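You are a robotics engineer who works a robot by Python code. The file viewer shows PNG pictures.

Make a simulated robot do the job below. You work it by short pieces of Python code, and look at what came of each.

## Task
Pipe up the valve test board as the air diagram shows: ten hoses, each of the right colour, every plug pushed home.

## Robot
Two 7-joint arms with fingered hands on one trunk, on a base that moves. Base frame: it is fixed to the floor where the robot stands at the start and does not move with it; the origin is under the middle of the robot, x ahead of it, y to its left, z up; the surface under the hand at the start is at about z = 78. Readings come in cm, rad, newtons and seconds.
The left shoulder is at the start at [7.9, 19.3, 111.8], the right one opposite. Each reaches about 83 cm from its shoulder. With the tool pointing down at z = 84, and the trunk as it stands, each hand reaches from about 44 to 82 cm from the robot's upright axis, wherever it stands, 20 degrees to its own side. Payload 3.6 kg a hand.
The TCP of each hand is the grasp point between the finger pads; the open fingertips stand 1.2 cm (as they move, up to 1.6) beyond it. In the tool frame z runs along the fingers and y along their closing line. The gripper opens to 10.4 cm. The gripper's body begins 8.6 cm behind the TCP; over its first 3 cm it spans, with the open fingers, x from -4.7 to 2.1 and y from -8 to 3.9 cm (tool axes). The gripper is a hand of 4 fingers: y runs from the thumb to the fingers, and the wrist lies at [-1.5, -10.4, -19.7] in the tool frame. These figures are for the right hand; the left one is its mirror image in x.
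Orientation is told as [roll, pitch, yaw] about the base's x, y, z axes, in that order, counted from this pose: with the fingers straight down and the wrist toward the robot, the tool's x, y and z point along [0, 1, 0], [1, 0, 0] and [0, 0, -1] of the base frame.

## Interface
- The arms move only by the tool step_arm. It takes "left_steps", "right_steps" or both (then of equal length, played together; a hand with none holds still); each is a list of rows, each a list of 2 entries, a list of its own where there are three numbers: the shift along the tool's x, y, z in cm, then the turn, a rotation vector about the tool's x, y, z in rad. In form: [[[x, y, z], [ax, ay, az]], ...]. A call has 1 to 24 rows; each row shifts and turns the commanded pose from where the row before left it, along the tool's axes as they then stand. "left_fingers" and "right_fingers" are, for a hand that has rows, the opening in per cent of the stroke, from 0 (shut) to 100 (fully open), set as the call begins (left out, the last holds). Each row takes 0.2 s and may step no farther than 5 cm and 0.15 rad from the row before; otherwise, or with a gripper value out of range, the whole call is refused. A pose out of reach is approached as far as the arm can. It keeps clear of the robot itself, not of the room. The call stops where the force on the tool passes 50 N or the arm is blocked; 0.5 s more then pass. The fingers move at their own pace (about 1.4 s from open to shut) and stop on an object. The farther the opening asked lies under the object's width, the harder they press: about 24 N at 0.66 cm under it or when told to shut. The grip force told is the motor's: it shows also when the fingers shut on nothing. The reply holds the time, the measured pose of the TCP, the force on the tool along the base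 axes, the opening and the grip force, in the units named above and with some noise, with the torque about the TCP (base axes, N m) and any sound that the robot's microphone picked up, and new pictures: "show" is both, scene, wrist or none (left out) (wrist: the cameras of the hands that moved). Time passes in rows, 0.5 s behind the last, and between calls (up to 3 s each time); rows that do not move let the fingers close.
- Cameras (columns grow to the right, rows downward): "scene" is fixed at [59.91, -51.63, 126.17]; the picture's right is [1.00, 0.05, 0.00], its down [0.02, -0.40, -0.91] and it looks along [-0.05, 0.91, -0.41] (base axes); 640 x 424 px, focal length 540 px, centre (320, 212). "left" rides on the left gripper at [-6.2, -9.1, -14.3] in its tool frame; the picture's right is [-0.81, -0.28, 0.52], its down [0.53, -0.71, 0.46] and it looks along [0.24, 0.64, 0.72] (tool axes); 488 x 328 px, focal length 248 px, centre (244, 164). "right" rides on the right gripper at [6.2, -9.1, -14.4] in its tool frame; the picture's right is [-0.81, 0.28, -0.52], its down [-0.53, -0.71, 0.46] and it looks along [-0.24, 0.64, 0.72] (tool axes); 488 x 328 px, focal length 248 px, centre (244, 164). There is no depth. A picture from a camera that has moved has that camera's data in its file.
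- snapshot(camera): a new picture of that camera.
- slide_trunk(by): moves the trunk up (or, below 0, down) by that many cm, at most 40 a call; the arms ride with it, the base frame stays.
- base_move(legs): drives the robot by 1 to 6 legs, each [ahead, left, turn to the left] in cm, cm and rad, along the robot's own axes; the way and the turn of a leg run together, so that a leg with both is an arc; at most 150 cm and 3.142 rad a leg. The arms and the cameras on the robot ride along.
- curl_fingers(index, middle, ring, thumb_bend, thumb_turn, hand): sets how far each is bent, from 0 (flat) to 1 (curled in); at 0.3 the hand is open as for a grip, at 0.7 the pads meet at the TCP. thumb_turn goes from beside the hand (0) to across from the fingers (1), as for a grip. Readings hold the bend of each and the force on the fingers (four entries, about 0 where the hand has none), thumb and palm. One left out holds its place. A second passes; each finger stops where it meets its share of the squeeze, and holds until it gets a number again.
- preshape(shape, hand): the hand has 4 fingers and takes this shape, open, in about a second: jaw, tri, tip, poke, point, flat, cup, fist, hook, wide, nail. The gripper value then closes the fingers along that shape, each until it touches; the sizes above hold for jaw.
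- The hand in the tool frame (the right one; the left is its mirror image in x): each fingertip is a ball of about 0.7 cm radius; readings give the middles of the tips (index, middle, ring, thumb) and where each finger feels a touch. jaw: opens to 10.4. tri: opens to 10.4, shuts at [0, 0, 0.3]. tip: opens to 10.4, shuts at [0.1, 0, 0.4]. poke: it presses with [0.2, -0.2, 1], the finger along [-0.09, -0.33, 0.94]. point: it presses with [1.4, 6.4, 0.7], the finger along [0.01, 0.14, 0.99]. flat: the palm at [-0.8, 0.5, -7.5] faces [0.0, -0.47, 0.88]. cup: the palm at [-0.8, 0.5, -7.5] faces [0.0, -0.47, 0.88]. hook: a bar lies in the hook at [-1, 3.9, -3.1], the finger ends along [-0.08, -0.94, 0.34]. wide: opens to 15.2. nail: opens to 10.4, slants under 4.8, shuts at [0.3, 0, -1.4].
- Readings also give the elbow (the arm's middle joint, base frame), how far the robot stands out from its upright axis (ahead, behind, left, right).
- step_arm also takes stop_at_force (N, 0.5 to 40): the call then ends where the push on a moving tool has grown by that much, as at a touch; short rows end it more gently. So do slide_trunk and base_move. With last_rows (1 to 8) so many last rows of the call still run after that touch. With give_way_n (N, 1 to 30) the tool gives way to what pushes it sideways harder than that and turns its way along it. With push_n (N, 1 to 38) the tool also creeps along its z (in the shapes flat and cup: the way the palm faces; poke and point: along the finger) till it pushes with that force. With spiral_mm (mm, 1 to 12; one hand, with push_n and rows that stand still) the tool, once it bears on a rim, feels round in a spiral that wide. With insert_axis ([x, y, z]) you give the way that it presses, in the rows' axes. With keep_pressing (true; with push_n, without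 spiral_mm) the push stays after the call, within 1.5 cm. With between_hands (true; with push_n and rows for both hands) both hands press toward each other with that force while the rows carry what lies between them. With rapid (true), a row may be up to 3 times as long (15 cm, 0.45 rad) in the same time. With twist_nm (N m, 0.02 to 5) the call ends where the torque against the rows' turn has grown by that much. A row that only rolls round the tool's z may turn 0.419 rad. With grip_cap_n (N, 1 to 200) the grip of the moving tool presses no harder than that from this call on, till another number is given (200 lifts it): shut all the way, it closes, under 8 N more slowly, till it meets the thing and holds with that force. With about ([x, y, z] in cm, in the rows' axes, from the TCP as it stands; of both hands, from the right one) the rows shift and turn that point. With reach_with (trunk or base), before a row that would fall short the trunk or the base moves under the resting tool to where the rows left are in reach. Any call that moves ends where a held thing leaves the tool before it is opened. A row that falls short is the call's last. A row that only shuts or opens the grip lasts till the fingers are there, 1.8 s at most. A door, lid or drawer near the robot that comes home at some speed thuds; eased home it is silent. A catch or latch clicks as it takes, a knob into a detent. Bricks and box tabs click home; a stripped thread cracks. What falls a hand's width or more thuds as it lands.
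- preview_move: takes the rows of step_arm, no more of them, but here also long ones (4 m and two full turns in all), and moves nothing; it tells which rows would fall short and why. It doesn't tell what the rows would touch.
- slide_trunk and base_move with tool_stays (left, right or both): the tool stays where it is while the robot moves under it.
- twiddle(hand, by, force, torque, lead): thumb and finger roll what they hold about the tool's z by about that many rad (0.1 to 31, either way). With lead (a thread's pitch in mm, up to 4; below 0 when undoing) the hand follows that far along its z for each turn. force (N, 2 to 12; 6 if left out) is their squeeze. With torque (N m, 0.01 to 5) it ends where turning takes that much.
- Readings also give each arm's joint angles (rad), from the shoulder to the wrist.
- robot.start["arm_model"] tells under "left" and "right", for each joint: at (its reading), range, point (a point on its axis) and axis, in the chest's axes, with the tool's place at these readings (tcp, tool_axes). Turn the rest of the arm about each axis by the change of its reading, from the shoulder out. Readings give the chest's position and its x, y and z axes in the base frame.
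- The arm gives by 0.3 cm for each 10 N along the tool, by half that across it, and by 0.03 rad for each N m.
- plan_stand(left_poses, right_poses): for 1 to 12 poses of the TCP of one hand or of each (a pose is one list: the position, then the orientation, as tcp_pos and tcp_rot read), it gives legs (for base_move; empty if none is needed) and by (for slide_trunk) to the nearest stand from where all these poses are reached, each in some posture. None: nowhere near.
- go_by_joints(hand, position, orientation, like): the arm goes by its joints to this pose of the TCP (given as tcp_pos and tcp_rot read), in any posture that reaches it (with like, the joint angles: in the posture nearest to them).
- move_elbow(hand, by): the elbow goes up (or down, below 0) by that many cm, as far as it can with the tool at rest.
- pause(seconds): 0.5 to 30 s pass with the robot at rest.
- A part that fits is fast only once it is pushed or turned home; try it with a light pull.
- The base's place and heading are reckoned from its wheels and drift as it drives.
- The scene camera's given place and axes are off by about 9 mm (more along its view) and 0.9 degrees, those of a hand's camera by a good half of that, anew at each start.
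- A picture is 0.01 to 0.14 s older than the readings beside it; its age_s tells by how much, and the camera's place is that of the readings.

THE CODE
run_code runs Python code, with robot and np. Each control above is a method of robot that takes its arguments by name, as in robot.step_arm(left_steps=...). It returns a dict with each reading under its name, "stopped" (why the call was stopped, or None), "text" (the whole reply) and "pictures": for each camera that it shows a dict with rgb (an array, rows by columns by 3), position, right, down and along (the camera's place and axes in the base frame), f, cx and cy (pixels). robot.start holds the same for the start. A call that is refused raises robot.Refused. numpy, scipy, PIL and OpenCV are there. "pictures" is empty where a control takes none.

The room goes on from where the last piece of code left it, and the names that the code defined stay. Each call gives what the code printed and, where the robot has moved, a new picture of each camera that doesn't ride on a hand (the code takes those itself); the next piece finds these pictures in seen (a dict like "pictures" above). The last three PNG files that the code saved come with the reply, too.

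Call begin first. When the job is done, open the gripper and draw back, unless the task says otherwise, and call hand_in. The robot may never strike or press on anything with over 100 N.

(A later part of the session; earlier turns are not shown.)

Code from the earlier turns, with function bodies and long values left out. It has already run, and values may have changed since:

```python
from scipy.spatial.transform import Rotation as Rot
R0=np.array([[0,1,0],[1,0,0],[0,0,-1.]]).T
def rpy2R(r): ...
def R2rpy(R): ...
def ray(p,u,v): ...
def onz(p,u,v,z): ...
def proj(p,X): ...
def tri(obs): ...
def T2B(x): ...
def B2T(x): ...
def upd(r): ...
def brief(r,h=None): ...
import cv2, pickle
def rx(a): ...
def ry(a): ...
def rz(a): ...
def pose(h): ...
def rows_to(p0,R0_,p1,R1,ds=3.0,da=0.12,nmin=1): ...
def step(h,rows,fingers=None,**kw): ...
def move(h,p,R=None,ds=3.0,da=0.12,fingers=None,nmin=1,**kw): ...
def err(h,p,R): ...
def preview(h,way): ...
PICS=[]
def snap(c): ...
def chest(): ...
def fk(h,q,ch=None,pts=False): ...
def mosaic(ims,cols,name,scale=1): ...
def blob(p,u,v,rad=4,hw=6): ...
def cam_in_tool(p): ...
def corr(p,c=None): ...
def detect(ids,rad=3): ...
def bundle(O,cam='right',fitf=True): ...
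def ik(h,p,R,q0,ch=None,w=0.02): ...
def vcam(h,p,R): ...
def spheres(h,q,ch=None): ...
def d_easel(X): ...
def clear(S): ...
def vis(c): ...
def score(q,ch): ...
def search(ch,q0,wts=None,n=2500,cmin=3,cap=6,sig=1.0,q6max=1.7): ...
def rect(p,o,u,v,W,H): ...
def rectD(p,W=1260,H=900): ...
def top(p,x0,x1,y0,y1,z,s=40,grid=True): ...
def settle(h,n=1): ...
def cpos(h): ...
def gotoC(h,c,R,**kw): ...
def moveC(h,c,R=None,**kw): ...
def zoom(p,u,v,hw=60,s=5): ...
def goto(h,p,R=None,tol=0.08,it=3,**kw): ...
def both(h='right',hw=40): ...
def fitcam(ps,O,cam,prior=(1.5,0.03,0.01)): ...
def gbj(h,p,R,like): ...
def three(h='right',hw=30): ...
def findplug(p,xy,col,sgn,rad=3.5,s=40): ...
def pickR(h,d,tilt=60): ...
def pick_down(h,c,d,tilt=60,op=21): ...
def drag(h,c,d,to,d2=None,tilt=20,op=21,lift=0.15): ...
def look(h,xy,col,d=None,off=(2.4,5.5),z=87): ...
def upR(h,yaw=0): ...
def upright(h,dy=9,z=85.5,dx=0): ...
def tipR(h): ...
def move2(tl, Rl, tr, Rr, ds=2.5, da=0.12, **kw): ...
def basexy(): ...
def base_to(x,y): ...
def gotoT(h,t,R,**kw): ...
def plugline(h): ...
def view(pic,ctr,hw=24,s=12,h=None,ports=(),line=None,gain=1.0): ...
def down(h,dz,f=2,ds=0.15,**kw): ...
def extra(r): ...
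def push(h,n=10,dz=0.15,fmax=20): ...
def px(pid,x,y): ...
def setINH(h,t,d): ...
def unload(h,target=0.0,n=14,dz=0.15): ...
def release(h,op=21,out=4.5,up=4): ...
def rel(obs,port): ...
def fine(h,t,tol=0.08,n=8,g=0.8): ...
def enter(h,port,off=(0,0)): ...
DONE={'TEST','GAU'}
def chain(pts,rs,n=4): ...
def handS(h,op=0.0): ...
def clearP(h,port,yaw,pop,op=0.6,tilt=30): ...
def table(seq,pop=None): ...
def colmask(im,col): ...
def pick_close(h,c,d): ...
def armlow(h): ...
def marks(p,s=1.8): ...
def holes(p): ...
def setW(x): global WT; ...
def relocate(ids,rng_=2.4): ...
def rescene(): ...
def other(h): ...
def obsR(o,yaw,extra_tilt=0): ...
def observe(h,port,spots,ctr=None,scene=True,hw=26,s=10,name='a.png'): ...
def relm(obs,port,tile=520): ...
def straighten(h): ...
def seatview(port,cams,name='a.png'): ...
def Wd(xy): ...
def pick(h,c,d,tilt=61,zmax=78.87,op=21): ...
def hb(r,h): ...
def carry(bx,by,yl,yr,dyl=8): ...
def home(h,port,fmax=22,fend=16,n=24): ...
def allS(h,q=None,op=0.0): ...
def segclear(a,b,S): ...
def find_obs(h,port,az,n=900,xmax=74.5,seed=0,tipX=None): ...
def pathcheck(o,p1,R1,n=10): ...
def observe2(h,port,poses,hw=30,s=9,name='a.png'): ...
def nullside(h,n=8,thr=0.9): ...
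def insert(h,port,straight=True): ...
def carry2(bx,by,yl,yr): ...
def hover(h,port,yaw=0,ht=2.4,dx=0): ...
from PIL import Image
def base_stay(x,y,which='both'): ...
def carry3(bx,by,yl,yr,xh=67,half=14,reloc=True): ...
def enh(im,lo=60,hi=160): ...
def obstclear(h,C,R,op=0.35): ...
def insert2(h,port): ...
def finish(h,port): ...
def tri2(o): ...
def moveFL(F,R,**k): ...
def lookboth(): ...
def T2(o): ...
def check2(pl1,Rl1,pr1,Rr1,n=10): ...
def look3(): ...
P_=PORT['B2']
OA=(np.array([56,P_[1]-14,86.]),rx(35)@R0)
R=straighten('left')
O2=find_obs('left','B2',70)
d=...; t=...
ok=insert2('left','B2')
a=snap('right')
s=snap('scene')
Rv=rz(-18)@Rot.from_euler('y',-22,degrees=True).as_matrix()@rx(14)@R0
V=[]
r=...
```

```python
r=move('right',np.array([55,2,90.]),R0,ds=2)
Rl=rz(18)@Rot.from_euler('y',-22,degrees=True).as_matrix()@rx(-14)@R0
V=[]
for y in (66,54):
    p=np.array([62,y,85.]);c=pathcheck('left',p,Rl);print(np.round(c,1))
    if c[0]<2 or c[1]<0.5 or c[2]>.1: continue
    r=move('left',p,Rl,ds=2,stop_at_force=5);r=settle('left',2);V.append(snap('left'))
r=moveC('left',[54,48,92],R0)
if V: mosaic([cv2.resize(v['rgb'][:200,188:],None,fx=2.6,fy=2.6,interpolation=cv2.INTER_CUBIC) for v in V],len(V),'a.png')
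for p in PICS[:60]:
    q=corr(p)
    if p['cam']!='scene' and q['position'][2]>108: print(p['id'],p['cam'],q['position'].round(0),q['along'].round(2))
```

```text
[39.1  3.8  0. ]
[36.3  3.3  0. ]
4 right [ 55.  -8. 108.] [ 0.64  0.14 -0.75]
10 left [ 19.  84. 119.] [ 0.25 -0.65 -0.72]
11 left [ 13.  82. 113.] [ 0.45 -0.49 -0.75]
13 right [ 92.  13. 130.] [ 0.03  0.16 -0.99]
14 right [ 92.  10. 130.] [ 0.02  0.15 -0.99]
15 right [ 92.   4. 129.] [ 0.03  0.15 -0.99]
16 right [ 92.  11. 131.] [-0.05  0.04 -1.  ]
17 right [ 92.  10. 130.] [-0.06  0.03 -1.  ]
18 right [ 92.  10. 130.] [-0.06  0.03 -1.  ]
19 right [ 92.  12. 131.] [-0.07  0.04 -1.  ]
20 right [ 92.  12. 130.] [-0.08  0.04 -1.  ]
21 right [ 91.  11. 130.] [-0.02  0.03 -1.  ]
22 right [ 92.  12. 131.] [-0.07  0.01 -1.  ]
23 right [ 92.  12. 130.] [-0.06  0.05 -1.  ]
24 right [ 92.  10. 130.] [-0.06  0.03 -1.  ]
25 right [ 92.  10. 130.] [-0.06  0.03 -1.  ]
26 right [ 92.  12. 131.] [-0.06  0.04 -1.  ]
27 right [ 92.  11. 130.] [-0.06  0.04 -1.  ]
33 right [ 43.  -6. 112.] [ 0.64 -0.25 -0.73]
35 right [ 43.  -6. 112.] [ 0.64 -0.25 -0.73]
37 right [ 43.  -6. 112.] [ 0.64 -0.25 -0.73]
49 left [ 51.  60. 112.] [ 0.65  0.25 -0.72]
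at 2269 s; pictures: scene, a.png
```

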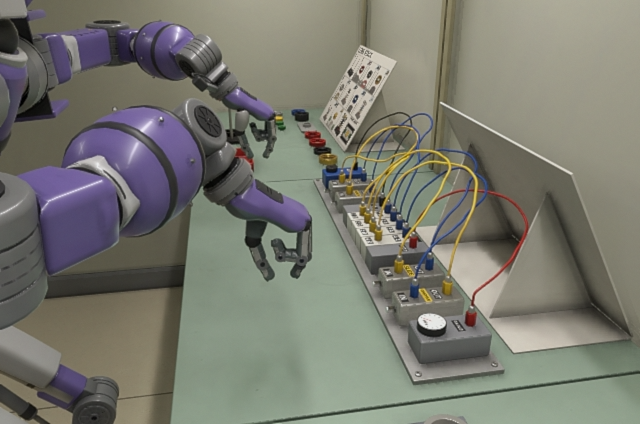

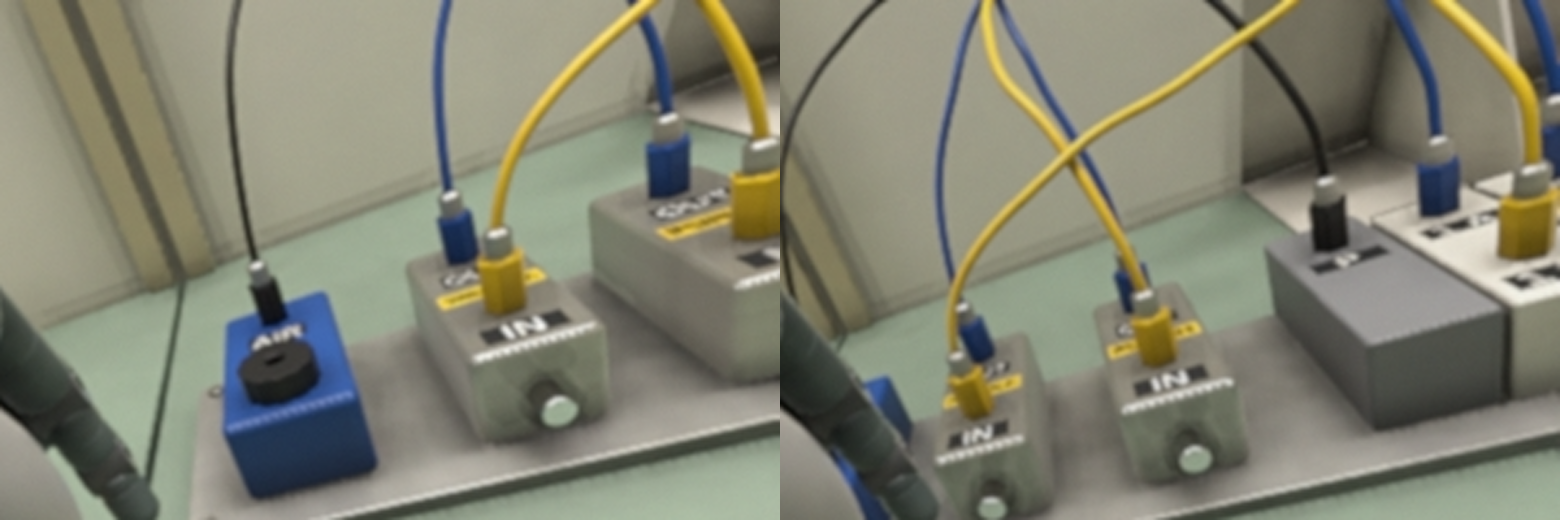

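```python
r=move2([48,42,97],R0,[48,-2,97],R0,left_fingers=100,right_fingers=100)
base_to(-3,20)
r=upd(robot.pause(seconds=3));hb(r,'left');hb(r,'right')
mosaic([cv2.resize(PICS[i]['rgb'],None,fx=3,fy=3,interpolation=cv2.INTER_CUBIC) for i in (22,)],1,'a.png')
s=snap('scene');Image.fromarray(cv2.resize(s['rgb'],None,fx=2,fy=2,interpolation=cv2.INTER_CUBIC)).save('s.png');print(len(DONE))
```

```text
SHORT right [ 1.58  0.63 -1.41] [ 0.23 -0.06  0.31] ['right hand out of reach, approached as far as the arm can: row 5 (row 5: joint 4 at its end (1 is at the shoulder); short by 2.3 cm and 0.0 rad)']
base [-3.72 19.9 ] 2.199043586584558 None
l C=[37.94 41.65 96.89] F=[ 0.53  0.9  -0.3 ] gf=0.1 tips=[-0.02, 5.84, 0.12],[0.04, -5.88, 0.1] touch=None  
r C=[39.29 -1.42 95.47] F=[ 0.1  -0.02 -0.3 ] gf=0.0 tips=[-0.01, 5.64, 0.32],[-0.01, -6.04, 0.01] touch=None  
20
at 2276 s; pictures: scene, a.png, s.png
```

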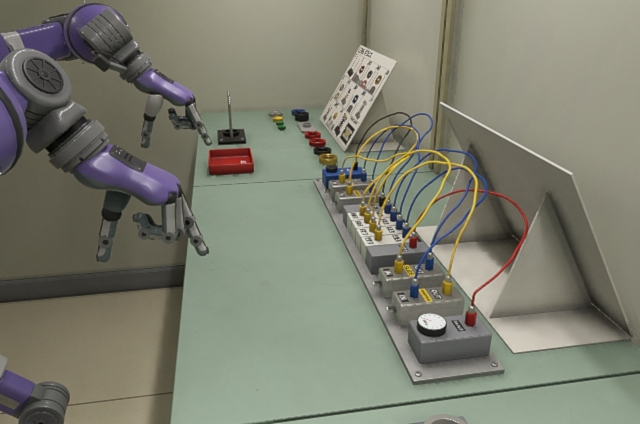

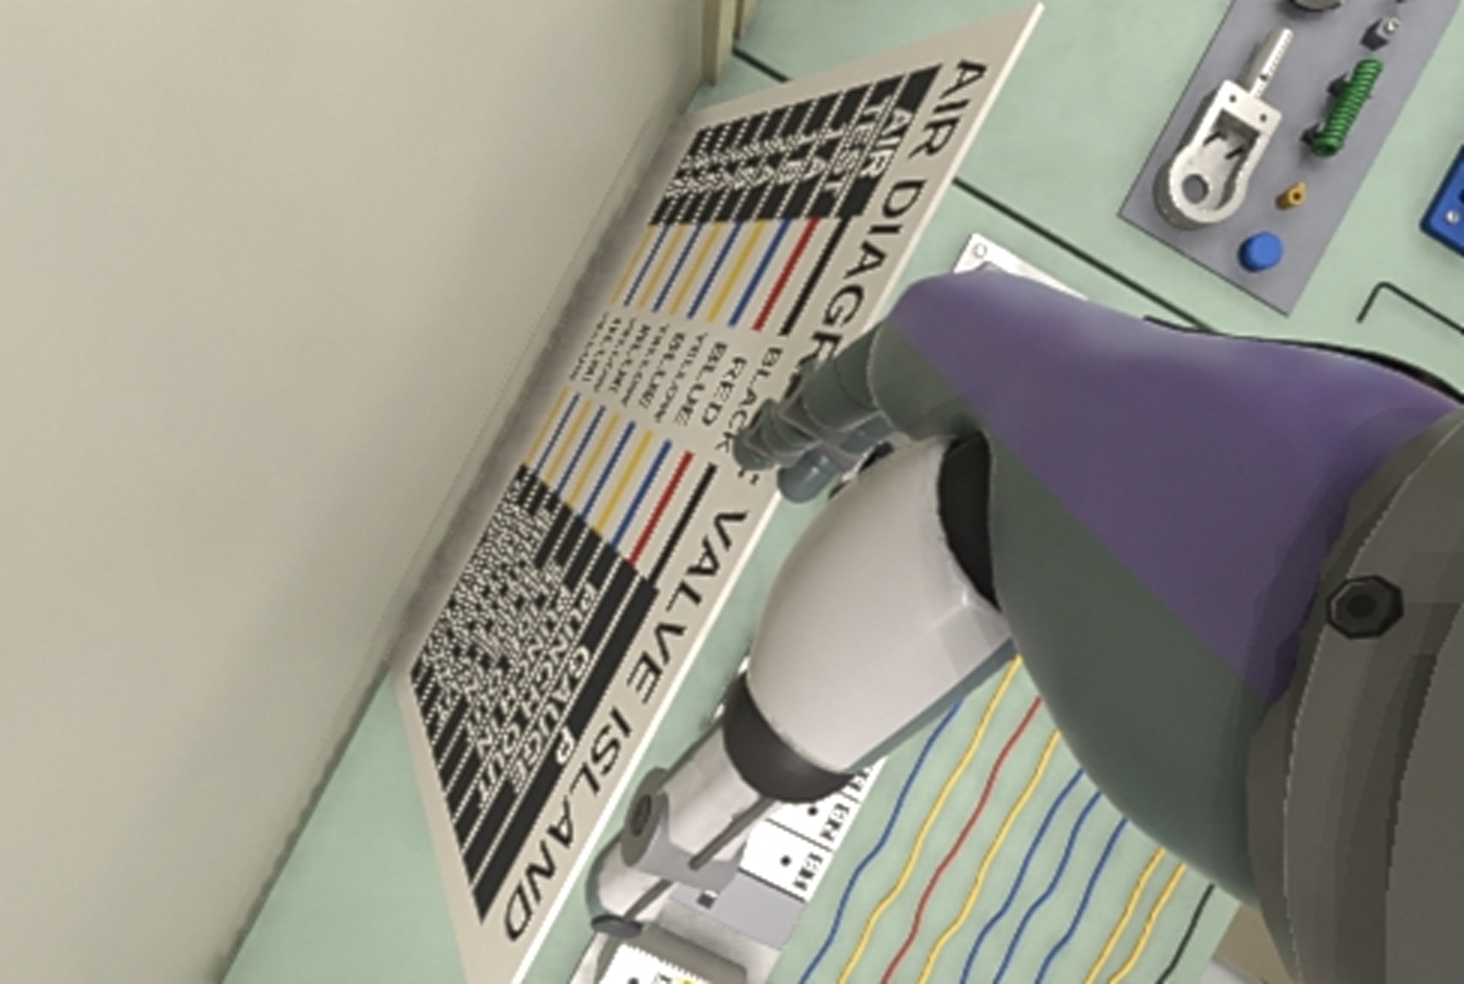

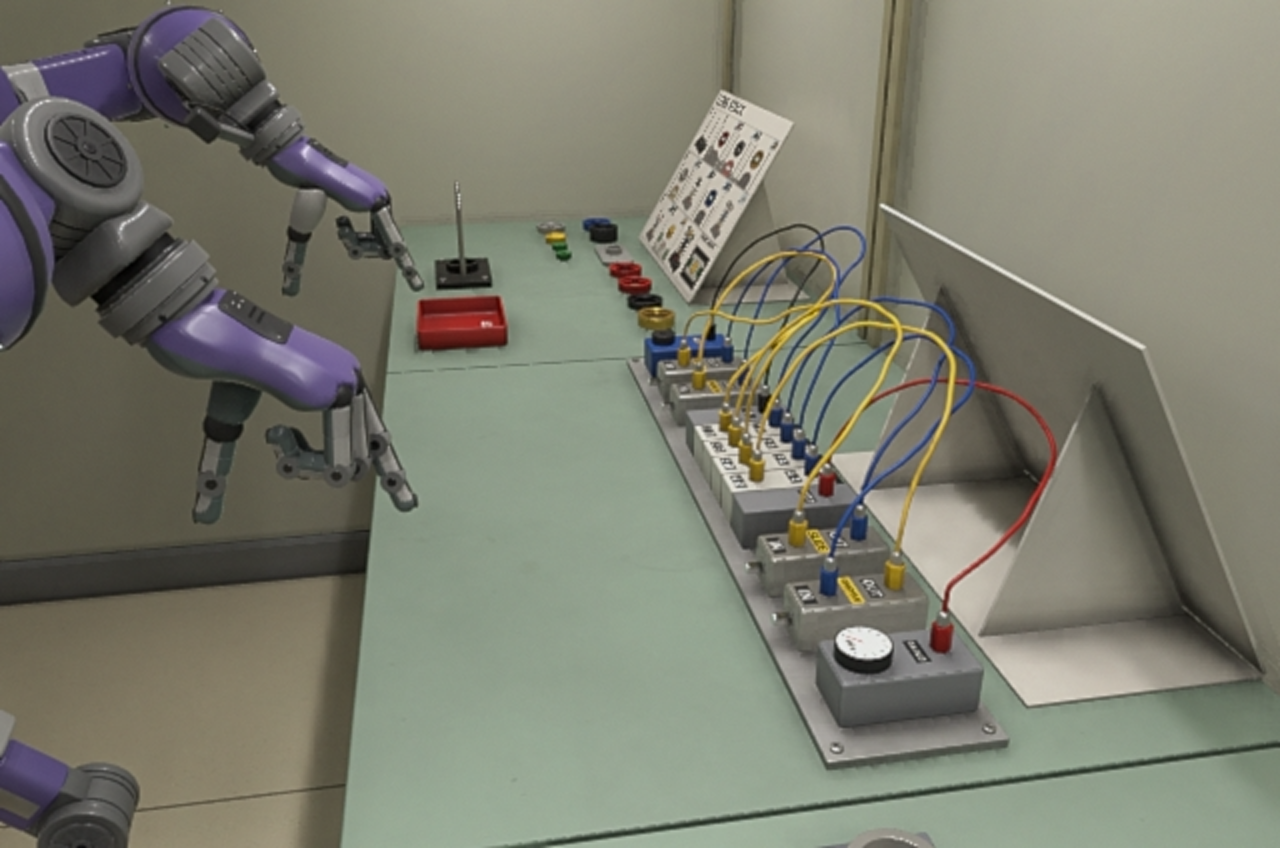

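```python
import glob,os
print(sorted(glob.glob('*.png')))
src=np.float32([[940,68],[484,922],[412,672],[700,130]])/3-1/3
W_,H_=1200,800;dst=np.float32([[40,40],[W_-40,40],[W_-40,H_-40],[40,H_-40]])
H0=cv2.getPerspectiveTransform(src,dst)
ref=cv2.warpPerspective(PICS[22]['rgb'],H0,(W_,H_),flags=cv2.INTER_CUBIC)
G=lambda im:cv2.GaussianBlur(cv2.cvtColor(im,cv2.COLOR_RGB2GRAY).astype(np.float32),(0,0),4)
q0=corr(PICS[22]);acc=[ref.astype(float)]
# easel plane through its top edge and foot, from the reference view
A=[onz(q0,*src[0],102.5),onz(q0,*src[1],102.5),onz(q0,*src[2],80.5),onz(q0,*src[3],80.5)]
for i in range(16,28):
    if i==22: continue
    q=corr(PICS[i]);Hs=cv2.getPerspectiveTransform(np.float32([proj(q,X) for X in A]),dst)
    w=cv2.warpPerspective(PICS[i]['rgb'],Hs,(W_,H_),flags=cv2.INTER_CUBIC);M=np.eye(3,dtype=np.float32)
    try:
        cc,M=cv2.findTransformECC(cv2.GaussianBlur(G(ref),(0,0),10),cv2.GaussianBlur(G(w),(0,0),10),M,cv2.MOTION_HOMOGRAPHY,(3,80,1e-5))
        cc,M=cv2.findTransformECC(G(ref),G(w),M,cv2.MOTION_HOMOGRAPHY,(3,80,1e-6))
        print(i,round(cc,3),end='; ')
        if cc>0.97: acc.append(cv2.warpPerspective(PICS[i]['rgb'],np.linalg.inv(M)@Hs,(W_,H_),flags=cv2.INTER_CUBIC).astype(float))
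    except Exception as e: print(i,'x',end='; ')
m=np.mean(acc,0);m=np.clip(m+1.2*(m-cv2.GaussianBlur(m,(0,0),3,sigmaY=10)),0,255).astype(np.uint8)
Image.fromarray(cv2.resize(m,(1400,600),interpolation=cv2.INTER_AREA)).save('a.png');print(len(acc))
```

```text
['a.png', 'b.png', 'c.png', 'left.png', 'right.png', 's.png', 'scene.png']
16 0.978; 17 0.952; 18 0.973; 19 0.984; 20 0.982; 21 0.965; 23 0.979; 24 0.959; 25 0.958; 26 0.982; 27 0.97; 8
at 2276 s; pictures: a.png
```

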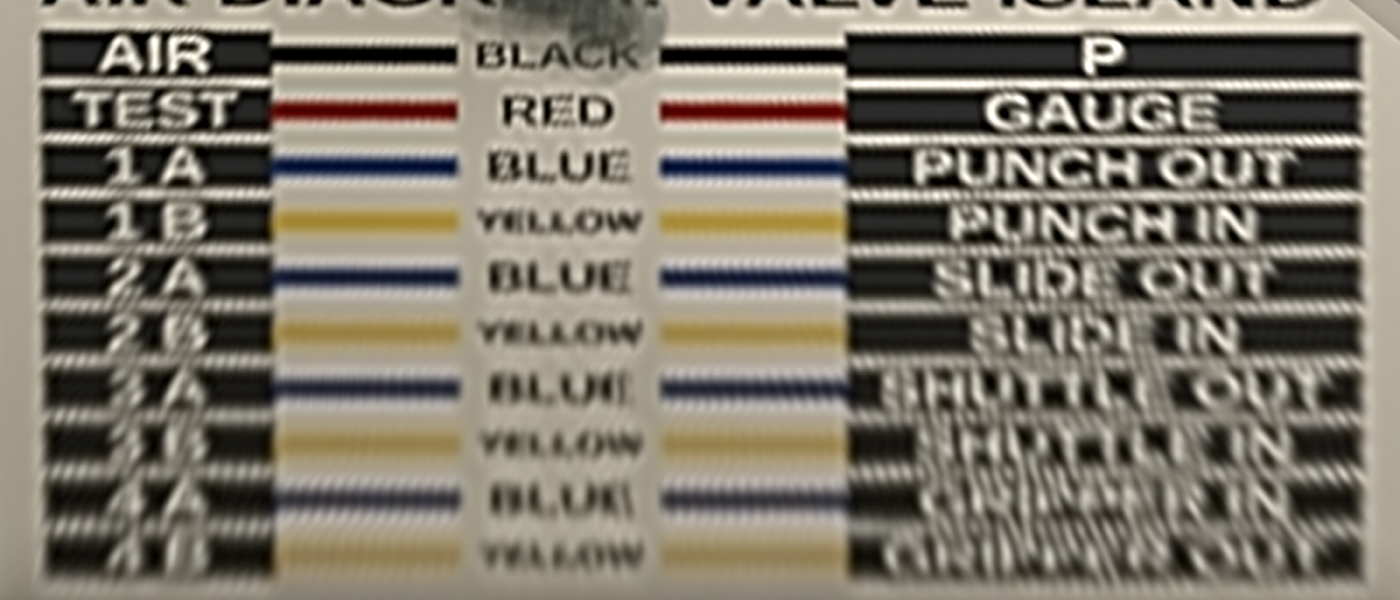

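Request:
hand_in()

```text
Handed in.
```

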